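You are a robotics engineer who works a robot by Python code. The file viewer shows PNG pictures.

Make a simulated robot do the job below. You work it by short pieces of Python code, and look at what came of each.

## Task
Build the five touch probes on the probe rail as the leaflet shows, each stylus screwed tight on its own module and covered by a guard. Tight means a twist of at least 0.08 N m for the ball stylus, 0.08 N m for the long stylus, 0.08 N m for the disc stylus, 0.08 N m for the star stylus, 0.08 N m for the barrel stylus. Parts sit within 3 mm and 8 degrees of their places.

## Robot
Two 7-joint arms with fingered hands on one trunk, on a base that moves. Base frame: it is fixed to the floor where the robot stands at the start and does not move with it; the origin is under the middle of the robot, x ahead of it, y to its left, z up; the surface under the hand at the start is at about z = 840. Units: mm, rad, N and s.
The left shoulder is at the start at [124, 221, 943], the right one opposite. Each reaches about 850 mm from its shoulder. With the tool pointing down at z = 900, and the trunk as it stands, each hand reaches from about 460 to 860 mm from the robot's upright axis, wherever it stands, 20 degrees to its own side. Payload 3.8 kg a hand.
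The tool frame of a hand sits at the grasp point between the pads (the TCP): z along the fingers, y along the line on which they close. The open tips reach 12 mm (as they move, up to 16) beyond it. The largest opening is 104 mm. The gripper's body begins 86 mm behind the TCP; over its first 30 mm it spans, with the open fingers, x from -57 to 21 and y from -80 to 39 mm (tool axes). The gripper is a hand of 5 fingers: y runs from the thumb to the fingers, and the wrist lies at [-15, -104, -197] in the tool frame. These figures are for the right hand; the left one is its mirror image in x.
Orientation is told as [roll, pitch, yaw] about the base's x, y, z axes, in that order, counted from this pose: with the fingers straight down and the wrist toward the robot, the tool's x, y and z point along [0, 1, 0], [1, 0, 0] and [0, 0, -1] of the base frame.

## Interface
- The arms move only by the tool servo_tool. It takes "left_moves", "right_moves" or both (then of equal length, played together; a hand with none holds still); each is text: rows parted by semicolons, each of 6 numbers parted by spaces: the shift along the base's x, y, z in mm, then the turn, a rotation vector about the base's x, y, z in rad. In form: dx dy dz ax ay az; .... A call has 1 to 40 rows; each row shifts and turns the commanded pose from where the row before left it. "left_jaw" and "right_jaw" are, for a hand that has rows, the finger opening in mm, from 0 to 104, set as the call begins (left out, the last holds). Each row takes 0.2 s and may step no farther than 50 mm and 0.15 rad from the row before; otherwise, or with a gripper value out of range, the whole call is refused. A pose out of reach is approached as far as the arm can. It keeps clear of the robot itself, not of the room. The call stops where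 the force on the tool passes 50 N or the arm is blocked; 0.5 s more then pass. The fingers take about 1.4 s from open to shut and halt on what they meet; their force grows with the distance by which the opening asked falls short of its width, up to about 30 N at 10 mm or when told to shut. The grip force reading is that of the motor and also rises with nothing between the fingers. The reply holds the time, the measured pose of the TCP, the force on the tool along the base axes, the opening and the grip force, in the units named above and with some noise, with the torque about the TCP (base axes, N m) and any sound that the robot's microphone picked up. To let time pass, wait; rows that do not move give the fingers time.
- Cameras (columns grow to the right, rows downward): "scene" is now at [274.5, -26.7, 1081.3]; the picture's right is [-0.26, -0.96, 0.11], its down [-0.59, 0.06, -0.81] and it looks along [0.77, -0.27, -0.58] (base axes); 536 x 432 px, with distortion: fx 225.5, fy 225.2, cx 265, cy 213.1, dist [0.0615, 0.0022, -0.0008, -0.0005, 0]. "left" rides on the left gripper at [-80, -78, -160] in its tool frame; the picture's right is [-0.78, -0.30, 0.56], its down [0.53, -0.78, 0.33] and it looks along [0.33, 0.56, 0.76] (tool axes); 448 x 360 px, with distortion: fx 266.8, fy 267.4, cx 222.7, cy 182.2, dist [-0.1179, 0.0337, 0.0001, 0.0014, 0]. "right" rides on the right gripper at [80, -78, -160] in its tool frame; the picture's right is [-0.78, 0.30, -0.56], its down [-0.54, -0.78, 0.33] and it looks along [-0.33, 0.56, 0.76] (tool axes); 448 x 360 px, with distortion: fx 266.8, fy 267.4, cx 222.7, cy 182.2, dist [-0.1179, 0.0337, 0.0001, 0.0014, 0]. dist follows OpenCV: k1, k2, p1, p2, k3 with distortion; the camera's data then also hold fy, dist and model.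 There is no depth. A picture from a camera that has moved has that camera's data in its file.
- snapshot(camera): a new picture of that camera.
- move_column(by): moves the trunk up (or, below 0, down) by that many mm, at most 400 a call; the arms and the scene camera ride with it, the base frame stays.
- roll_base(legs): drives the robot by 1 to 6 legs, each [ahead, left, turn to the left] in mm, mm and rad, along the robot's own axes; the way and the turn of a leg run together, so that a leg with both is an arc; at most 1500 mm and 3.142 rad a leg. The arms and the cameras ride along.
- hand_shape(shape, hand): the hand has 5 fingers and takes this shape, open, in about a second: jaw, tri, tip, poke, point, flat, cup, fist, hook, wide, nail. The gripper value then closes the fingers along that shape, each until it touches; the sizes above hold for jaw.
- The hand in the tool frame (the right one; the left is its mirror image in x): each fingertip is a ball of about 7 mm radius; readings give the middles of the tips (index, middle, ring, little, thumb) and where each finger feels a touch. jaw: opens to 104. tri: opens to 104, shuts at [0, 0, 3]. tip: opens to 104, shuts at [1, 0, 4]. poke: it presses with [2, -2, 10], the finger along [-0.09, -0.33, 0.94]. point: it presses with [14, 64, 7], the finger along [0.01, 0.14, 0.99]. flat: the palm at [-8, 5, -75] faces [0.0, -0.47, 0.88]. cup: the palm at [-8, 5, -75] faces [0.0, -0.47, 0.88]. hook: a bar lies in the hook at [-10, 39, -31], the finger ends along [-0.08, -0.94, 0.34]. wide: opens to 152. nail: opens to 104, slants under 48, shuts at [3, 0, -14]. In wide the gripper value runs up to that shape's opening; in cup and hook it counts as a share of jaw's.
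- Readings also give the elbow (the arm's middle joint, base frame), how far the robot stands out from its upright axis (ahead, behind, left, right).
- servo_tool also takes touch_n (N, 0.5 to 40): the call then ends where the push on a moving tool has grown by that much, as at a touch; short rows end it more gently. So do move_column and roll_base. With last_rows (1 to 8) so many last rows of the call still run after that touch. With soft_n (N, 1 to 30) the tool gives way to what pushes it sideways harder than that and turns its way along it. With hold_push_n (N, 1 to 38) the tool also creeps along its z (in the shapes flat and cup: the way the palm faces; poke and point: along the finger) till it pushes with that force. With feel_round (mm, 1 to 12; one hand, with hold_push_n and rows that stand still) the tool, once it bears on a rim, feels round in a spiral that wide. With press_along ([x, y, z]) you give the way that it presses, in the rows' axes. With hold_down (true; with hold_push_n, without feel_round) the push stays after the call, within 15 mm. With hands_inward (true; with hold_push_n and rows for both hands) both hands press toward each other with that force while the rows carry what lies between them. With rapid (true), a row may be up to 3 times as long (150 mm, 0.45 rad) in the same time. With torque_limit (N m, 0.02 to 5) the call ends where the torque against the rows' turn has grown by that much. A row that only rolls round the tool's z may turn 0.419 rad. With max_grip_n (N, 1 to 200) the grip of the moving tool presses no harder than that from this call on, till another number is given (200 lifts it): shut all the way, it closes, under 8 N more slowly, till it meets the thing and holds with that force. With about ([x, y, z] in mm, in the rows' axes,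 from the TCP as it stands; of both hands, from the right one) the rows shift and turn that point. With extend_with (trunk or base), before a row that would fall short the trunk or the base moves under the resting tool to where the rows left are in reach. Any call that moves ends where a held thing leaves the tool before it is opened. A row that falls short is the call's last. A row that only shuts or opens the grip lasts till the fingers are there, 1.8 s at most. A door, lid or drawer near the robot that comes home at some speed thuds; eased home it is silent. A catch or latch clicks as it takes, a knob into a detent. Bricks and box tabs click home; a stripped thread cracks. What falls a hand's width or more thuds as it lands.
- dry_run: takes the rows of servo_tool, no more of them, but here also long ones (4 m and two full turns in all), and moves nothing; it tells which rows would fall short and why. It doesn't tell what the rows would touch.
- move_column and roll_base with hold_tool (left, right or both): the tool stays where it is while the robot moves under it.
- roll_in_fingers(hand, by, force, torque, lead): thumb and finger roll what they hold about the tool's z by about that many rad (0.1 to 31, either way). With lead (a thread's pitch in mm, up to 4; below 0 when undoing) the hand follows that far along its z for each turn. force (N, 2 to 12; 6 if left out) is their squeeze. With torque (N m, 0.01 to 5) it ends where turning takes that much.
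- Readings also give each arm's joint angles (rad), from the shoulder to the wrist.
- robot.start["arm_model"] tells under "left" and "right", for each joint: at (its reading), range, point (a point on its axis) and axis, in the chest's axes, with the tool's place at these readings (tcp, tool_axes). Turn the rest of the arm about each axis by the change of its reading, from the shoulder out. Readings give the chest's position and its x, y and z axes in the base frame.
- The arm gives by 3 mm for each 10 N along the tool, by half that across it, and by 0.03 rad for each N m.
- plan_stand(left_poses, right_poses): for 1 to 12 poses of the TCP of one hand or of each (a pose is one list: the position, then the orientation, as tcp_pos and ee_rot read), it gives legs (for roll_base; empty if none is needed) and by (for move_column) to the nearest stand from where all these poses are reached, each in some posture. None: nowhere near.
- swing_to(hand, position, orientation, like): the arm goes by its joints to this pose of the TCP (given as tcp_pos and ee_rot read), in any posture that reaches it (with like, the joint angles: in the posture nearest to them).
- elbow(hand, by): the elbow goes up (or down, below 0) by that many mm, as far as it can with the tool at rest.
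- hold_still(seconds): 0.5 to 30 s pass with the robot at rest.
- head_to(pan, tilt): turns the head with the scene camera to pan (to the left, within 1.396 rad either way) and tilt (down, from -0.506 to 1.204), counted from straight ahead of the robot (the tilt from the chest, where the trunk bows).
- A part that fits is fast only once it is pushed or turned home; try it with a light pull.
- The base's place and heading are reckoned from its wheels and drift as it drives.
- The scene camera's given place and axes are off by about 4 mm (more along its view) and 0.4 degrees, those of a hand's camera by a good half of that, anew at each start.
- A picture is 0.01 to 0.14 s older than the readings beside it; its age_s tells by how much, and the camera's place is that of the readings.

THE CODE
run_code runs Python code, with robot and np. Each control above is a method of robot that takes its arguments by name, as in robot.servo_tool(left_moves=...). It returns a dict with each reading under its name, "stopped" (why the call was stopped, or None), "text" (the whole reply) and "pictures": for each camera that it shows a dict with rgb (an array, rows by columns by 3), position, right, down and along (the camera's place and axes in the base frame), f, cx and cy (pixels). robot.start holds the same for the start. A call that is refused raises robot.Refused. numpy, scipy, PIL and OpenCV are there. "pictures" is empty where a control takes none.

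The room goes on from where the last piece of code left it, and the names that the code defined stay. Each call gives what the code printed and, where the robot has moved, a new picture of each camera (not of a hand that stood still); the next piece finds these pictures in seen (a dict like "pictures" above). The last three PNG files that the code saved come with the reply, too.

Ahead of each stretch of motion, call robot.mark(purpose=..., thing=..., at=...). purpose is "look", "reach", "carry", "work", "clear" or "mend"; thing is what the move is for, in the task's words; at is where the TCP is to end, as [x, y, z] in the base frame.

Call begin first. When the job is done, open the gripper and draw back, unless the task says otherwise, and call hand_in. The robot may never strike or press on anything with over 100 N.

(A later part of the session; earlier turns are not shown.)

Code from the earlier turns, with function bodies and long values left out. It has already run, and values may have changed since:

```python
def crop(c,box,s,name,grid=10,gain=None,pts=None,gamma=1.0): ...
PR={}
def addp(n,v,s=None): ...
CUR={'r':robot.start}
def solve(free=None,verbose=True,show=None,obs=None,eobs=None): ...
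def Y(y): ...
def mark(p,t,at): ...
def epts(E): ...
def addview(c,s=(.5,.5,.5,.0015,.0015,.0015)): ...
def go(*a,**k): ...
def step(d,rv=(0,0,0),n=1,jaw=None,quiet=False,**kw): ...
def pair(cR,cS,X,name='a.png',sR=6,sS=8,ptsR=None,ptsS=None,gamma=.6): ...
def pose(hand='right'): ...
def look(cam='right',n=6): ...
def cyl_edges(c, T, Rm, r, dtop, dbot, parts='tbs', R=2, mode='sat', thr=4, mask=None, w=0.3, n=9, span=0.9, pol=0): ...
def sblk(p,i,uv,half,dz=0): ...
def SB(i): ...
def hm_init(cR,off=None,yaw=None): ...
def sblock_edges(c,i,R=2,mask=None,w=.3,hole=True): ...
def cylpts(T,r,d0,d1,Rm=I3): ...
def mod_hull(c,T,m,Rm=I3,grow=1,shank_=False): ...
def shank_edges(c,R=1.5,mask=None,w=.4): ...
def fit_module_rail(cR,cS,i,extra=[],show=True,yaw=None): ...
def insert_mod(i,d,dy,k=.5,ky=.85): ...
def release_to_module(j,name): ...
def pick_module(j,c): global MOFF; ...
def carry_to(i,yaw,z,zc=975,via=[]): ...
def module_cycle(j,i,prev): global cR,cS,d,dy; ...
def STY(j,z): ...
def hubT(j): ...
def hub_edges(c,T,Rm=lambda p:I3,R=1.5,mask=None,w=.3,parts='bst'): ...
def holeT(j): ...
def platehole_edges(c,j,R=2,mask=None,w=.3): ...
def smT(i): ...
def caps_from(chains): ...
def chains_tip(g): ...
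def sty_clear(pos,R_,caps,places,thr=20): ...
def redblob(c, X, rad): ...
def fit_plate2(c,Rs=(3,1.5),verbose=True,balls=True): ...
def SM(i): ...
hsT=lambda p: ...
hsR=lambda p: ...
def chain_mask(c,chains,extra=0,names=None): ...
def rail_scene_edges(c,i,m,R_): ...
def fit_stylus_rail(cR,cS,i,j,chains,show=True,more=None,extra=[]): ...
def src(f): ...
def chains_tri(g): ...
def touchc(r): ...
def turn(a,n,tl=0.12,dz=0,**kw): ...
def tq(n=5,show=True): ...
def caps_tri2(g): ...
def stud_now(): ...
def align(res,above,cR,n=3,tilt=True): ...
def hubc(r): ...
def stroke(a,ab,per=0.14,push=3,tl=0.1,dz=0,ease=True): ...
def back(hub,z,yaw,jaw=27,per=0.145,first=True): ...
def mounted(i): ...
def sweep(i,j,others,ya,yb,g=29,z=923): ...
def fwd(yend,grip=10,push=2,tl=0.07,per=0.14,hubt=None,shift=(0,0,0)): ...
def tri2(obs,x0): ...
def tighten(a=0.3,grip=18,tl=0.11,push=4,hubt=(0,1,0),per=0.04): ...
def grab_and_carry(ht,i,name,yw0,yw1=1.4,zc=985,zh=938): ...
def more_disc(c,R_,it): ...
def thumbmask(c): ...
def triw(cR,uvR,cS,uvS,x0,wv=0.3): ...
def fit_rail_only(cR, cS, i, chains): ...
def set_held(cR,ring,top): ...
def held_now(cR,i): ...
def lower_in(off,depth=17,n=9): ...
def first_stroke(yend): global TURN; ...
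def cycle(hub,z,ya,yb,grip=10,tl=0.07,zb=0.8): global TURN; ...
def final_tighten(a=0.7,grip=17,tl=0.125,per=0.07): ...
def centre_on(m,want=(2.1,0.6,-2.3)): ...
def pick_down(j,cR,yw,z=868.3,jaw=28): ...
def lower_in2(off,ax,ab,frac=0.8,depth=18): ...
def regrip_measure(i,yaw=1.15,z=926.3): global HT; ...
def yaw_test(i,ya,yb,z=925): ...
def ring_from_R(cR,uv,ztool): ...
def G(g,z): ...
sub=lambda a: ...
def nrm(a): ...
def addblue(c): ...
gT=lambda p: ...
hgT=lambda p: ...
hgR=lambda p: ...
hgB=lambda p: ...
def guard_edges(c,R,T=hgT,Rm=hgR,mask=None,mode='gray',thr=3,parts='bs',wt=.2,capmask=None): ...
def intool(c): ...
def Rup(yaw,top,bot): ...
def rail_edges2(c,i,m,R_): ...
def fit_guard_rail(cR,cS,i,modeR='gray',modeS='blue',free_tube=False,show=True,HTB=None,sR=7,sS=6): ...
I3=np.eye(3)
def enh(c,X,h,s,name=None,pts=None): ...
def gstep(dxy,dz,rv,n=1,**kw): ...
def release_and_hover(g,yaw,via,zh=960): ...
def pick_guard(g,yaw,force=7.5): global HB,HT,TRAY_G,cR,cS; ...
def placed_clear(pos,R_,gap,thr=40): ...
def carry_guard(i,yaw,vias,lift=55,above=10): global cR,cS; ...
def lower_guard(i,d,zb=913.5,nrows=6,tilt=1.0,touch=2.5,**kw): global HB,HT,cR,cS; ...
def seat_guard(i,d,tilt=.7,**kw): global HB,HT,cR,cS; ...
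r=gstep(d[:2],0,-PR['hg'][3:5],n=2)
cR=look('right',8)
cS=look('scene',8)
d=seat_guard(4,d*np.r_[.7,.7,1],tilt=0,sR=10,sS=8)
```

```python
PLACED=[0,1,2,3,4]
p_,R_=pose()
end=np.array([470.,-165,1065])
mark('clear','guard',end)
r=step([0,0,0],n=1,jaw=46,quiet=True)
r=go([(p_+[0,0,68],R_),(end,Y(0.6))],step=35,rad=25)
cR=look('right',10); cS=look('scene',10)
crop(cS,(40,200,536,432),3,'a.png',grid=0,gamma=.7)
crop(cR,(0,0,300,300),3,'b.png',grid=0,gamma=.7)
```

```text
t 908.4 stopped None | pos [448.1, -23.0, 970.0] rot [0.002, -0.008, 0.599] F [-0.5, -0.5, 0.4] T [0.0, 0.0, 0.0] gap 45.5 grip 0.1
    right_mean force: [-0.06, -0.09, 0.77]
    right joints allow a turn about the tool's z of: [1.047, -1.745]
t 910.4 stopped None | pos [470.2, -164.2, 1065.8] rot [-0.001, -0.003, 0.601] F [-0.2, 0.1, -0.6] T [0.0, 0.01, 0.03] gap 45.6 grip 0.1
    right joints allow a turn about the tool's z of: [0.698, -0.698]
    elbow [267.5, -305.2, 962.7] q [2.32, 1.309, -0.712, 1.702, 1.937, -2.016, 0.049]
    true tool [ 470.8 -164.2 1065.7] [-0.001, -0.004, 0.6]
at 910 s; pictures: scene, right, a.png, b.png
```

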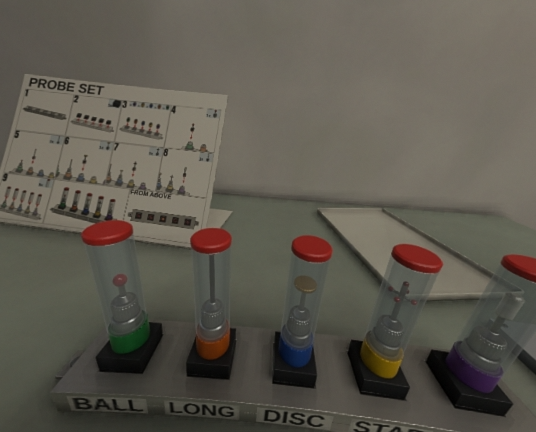

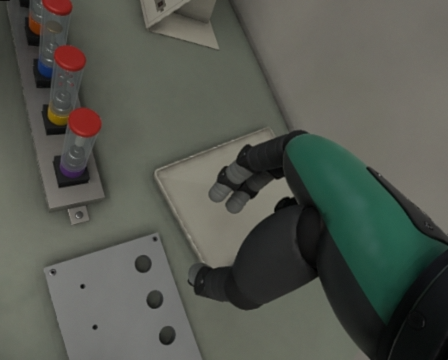

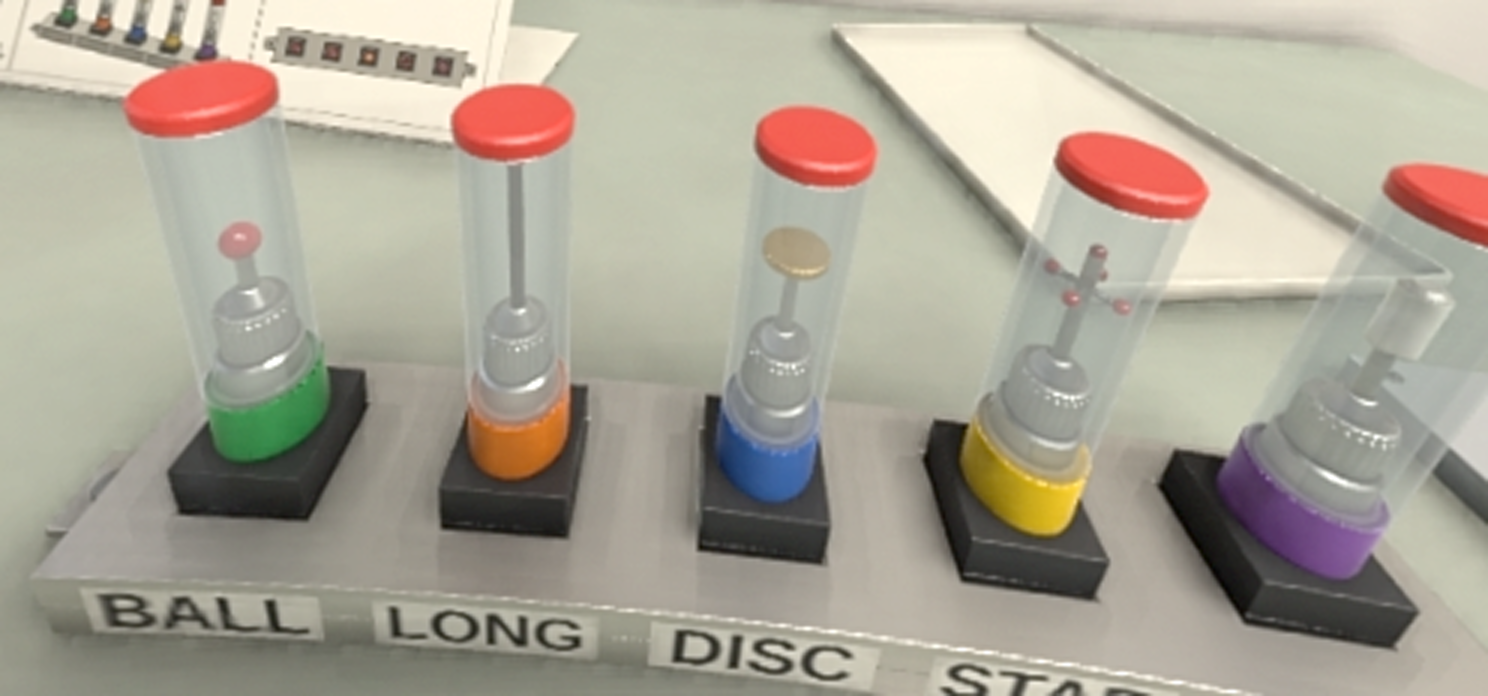

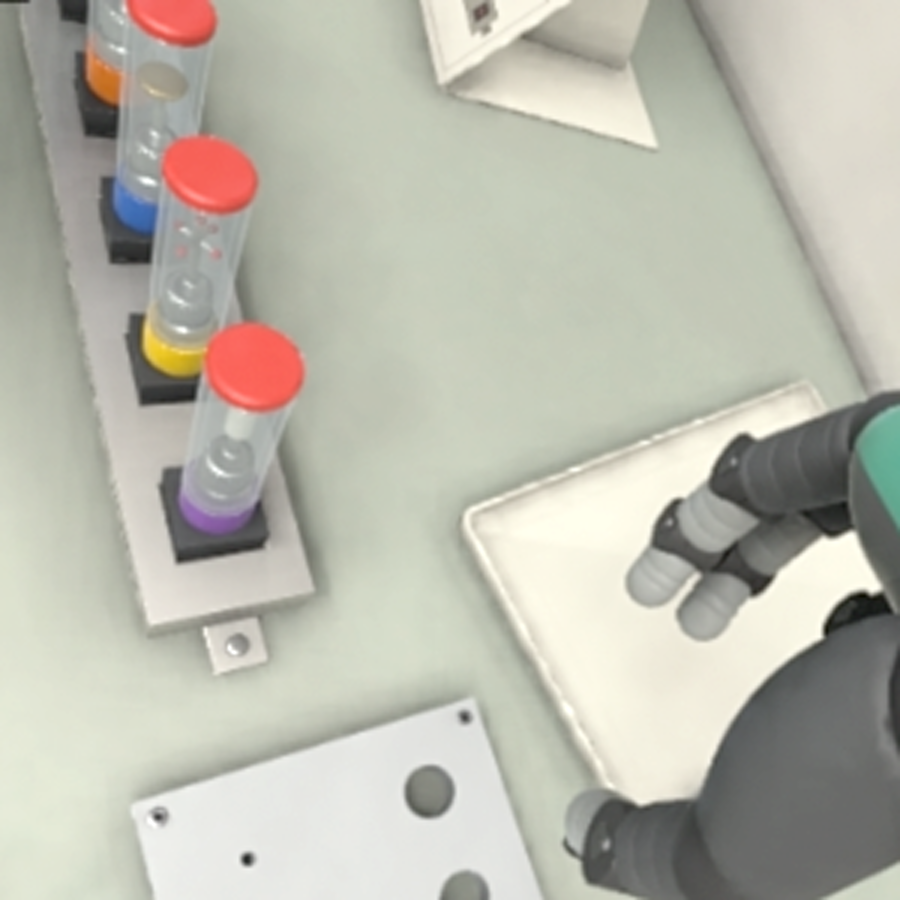

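```python
addview(cR,(1.5,1.5,1.5,.002,.002,.002)); addview(cS,(.7,.7,.7,.002,.002,.002))
for k in range(5): addp('cap%d'%k,np.r_[SM(k)[:2],991.2],[5,5,5])
for R_ in (3,2,1.5):
    E=[]
    for c in (cR,cS):
        m=np.ones(c['rgb'].shape[:2],np.uint8)
        for i_ in (1,3): E+=rail_edges2(c,i_,m,R_)
        for k in range(5):
            E+=cyl_edges(c,(lambda k:lambda p:p['cap%d'%k])(k),lambda p:I3,lambda p:p['gc'][0],lambda p:0*p['gc'][0],lambda p:p['gc'][1],'tb',R=R_,mode='red',thr=8,w=.3,n=11,span=.95)
    solve(free=[cR['vp'],cS['vp']]+['cap%d'%k for k in range(5)],obs=[],eobs=E,verbose=False)
for k in range(5): print(k,PR['cap%d'%k],'off axis',PR['cap%d'%k][:2]-SM(k)[:2])
pair(cS,cS,SM(1),name='a.png',sR=3,sS=8,ptsR=epts([e for e in E if e[1] is cS]))
print(CUR['r']['left_tcp_pos'],CUR['r']['left_finger_gap'],CUR['r']['right_finger_gap'])
```

```text
0 [500.83 266.15 992.57] off axis [-2.55 -1.25]
1 [488.61 194.5  992.3 ] off axis [-1.29 -0.39]
2 [477.64 121.7  991.22] off axis [ 0.54 -0.67]
3 [464.51  49.4  991.32] off axis [ 0.59 -0.02]
4 [450.7  -22.74 991.19] off axis [0.23 0.45]
[616.6, 702.8, 1063.7] 103.7 45.6
at 910 s; pictures: a.png
```

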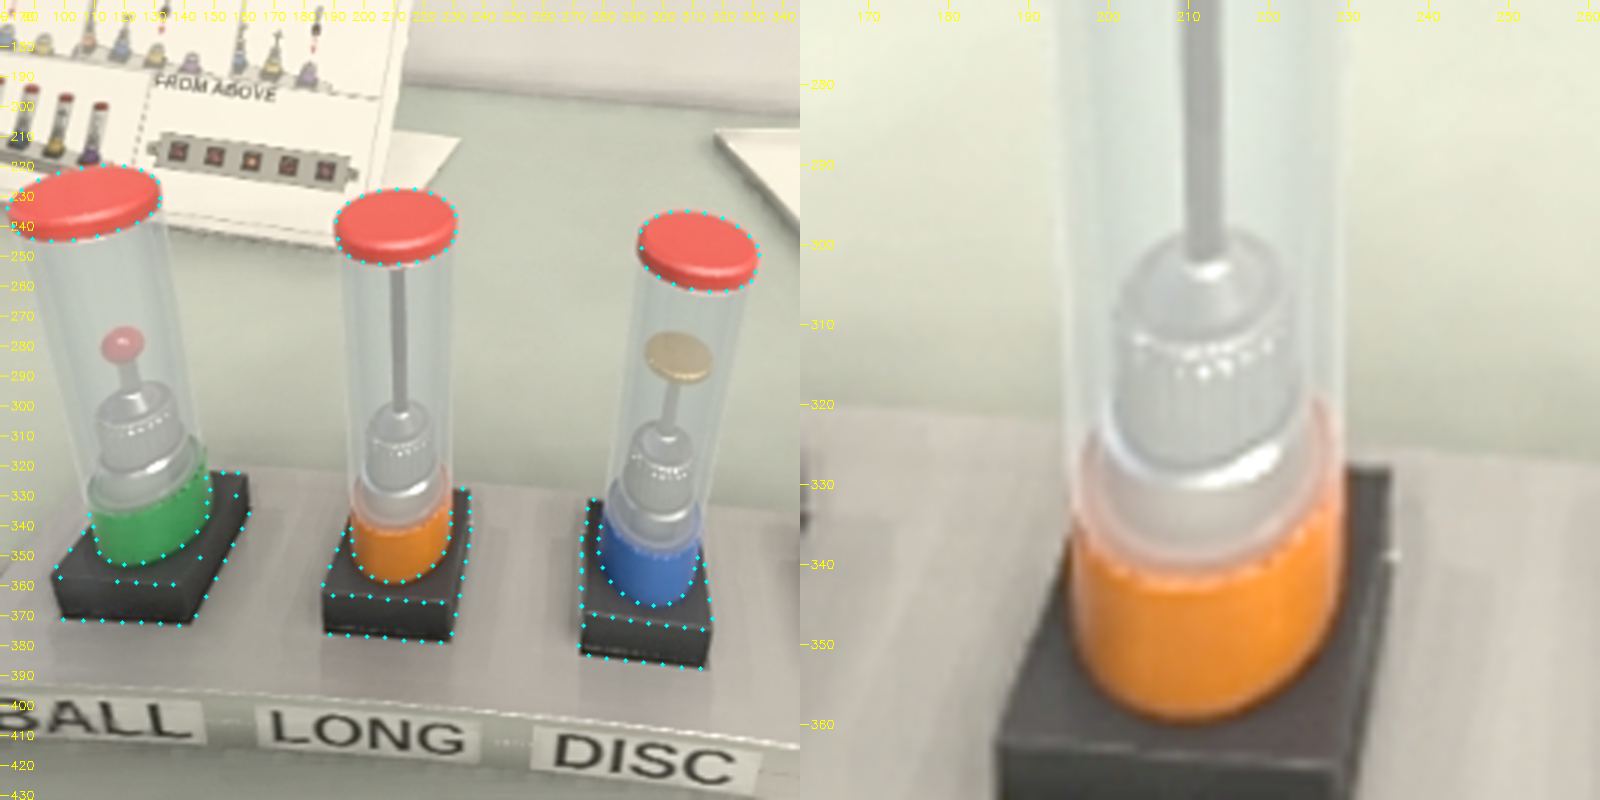

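Request:
hand_in()

```text
Handed in.
```

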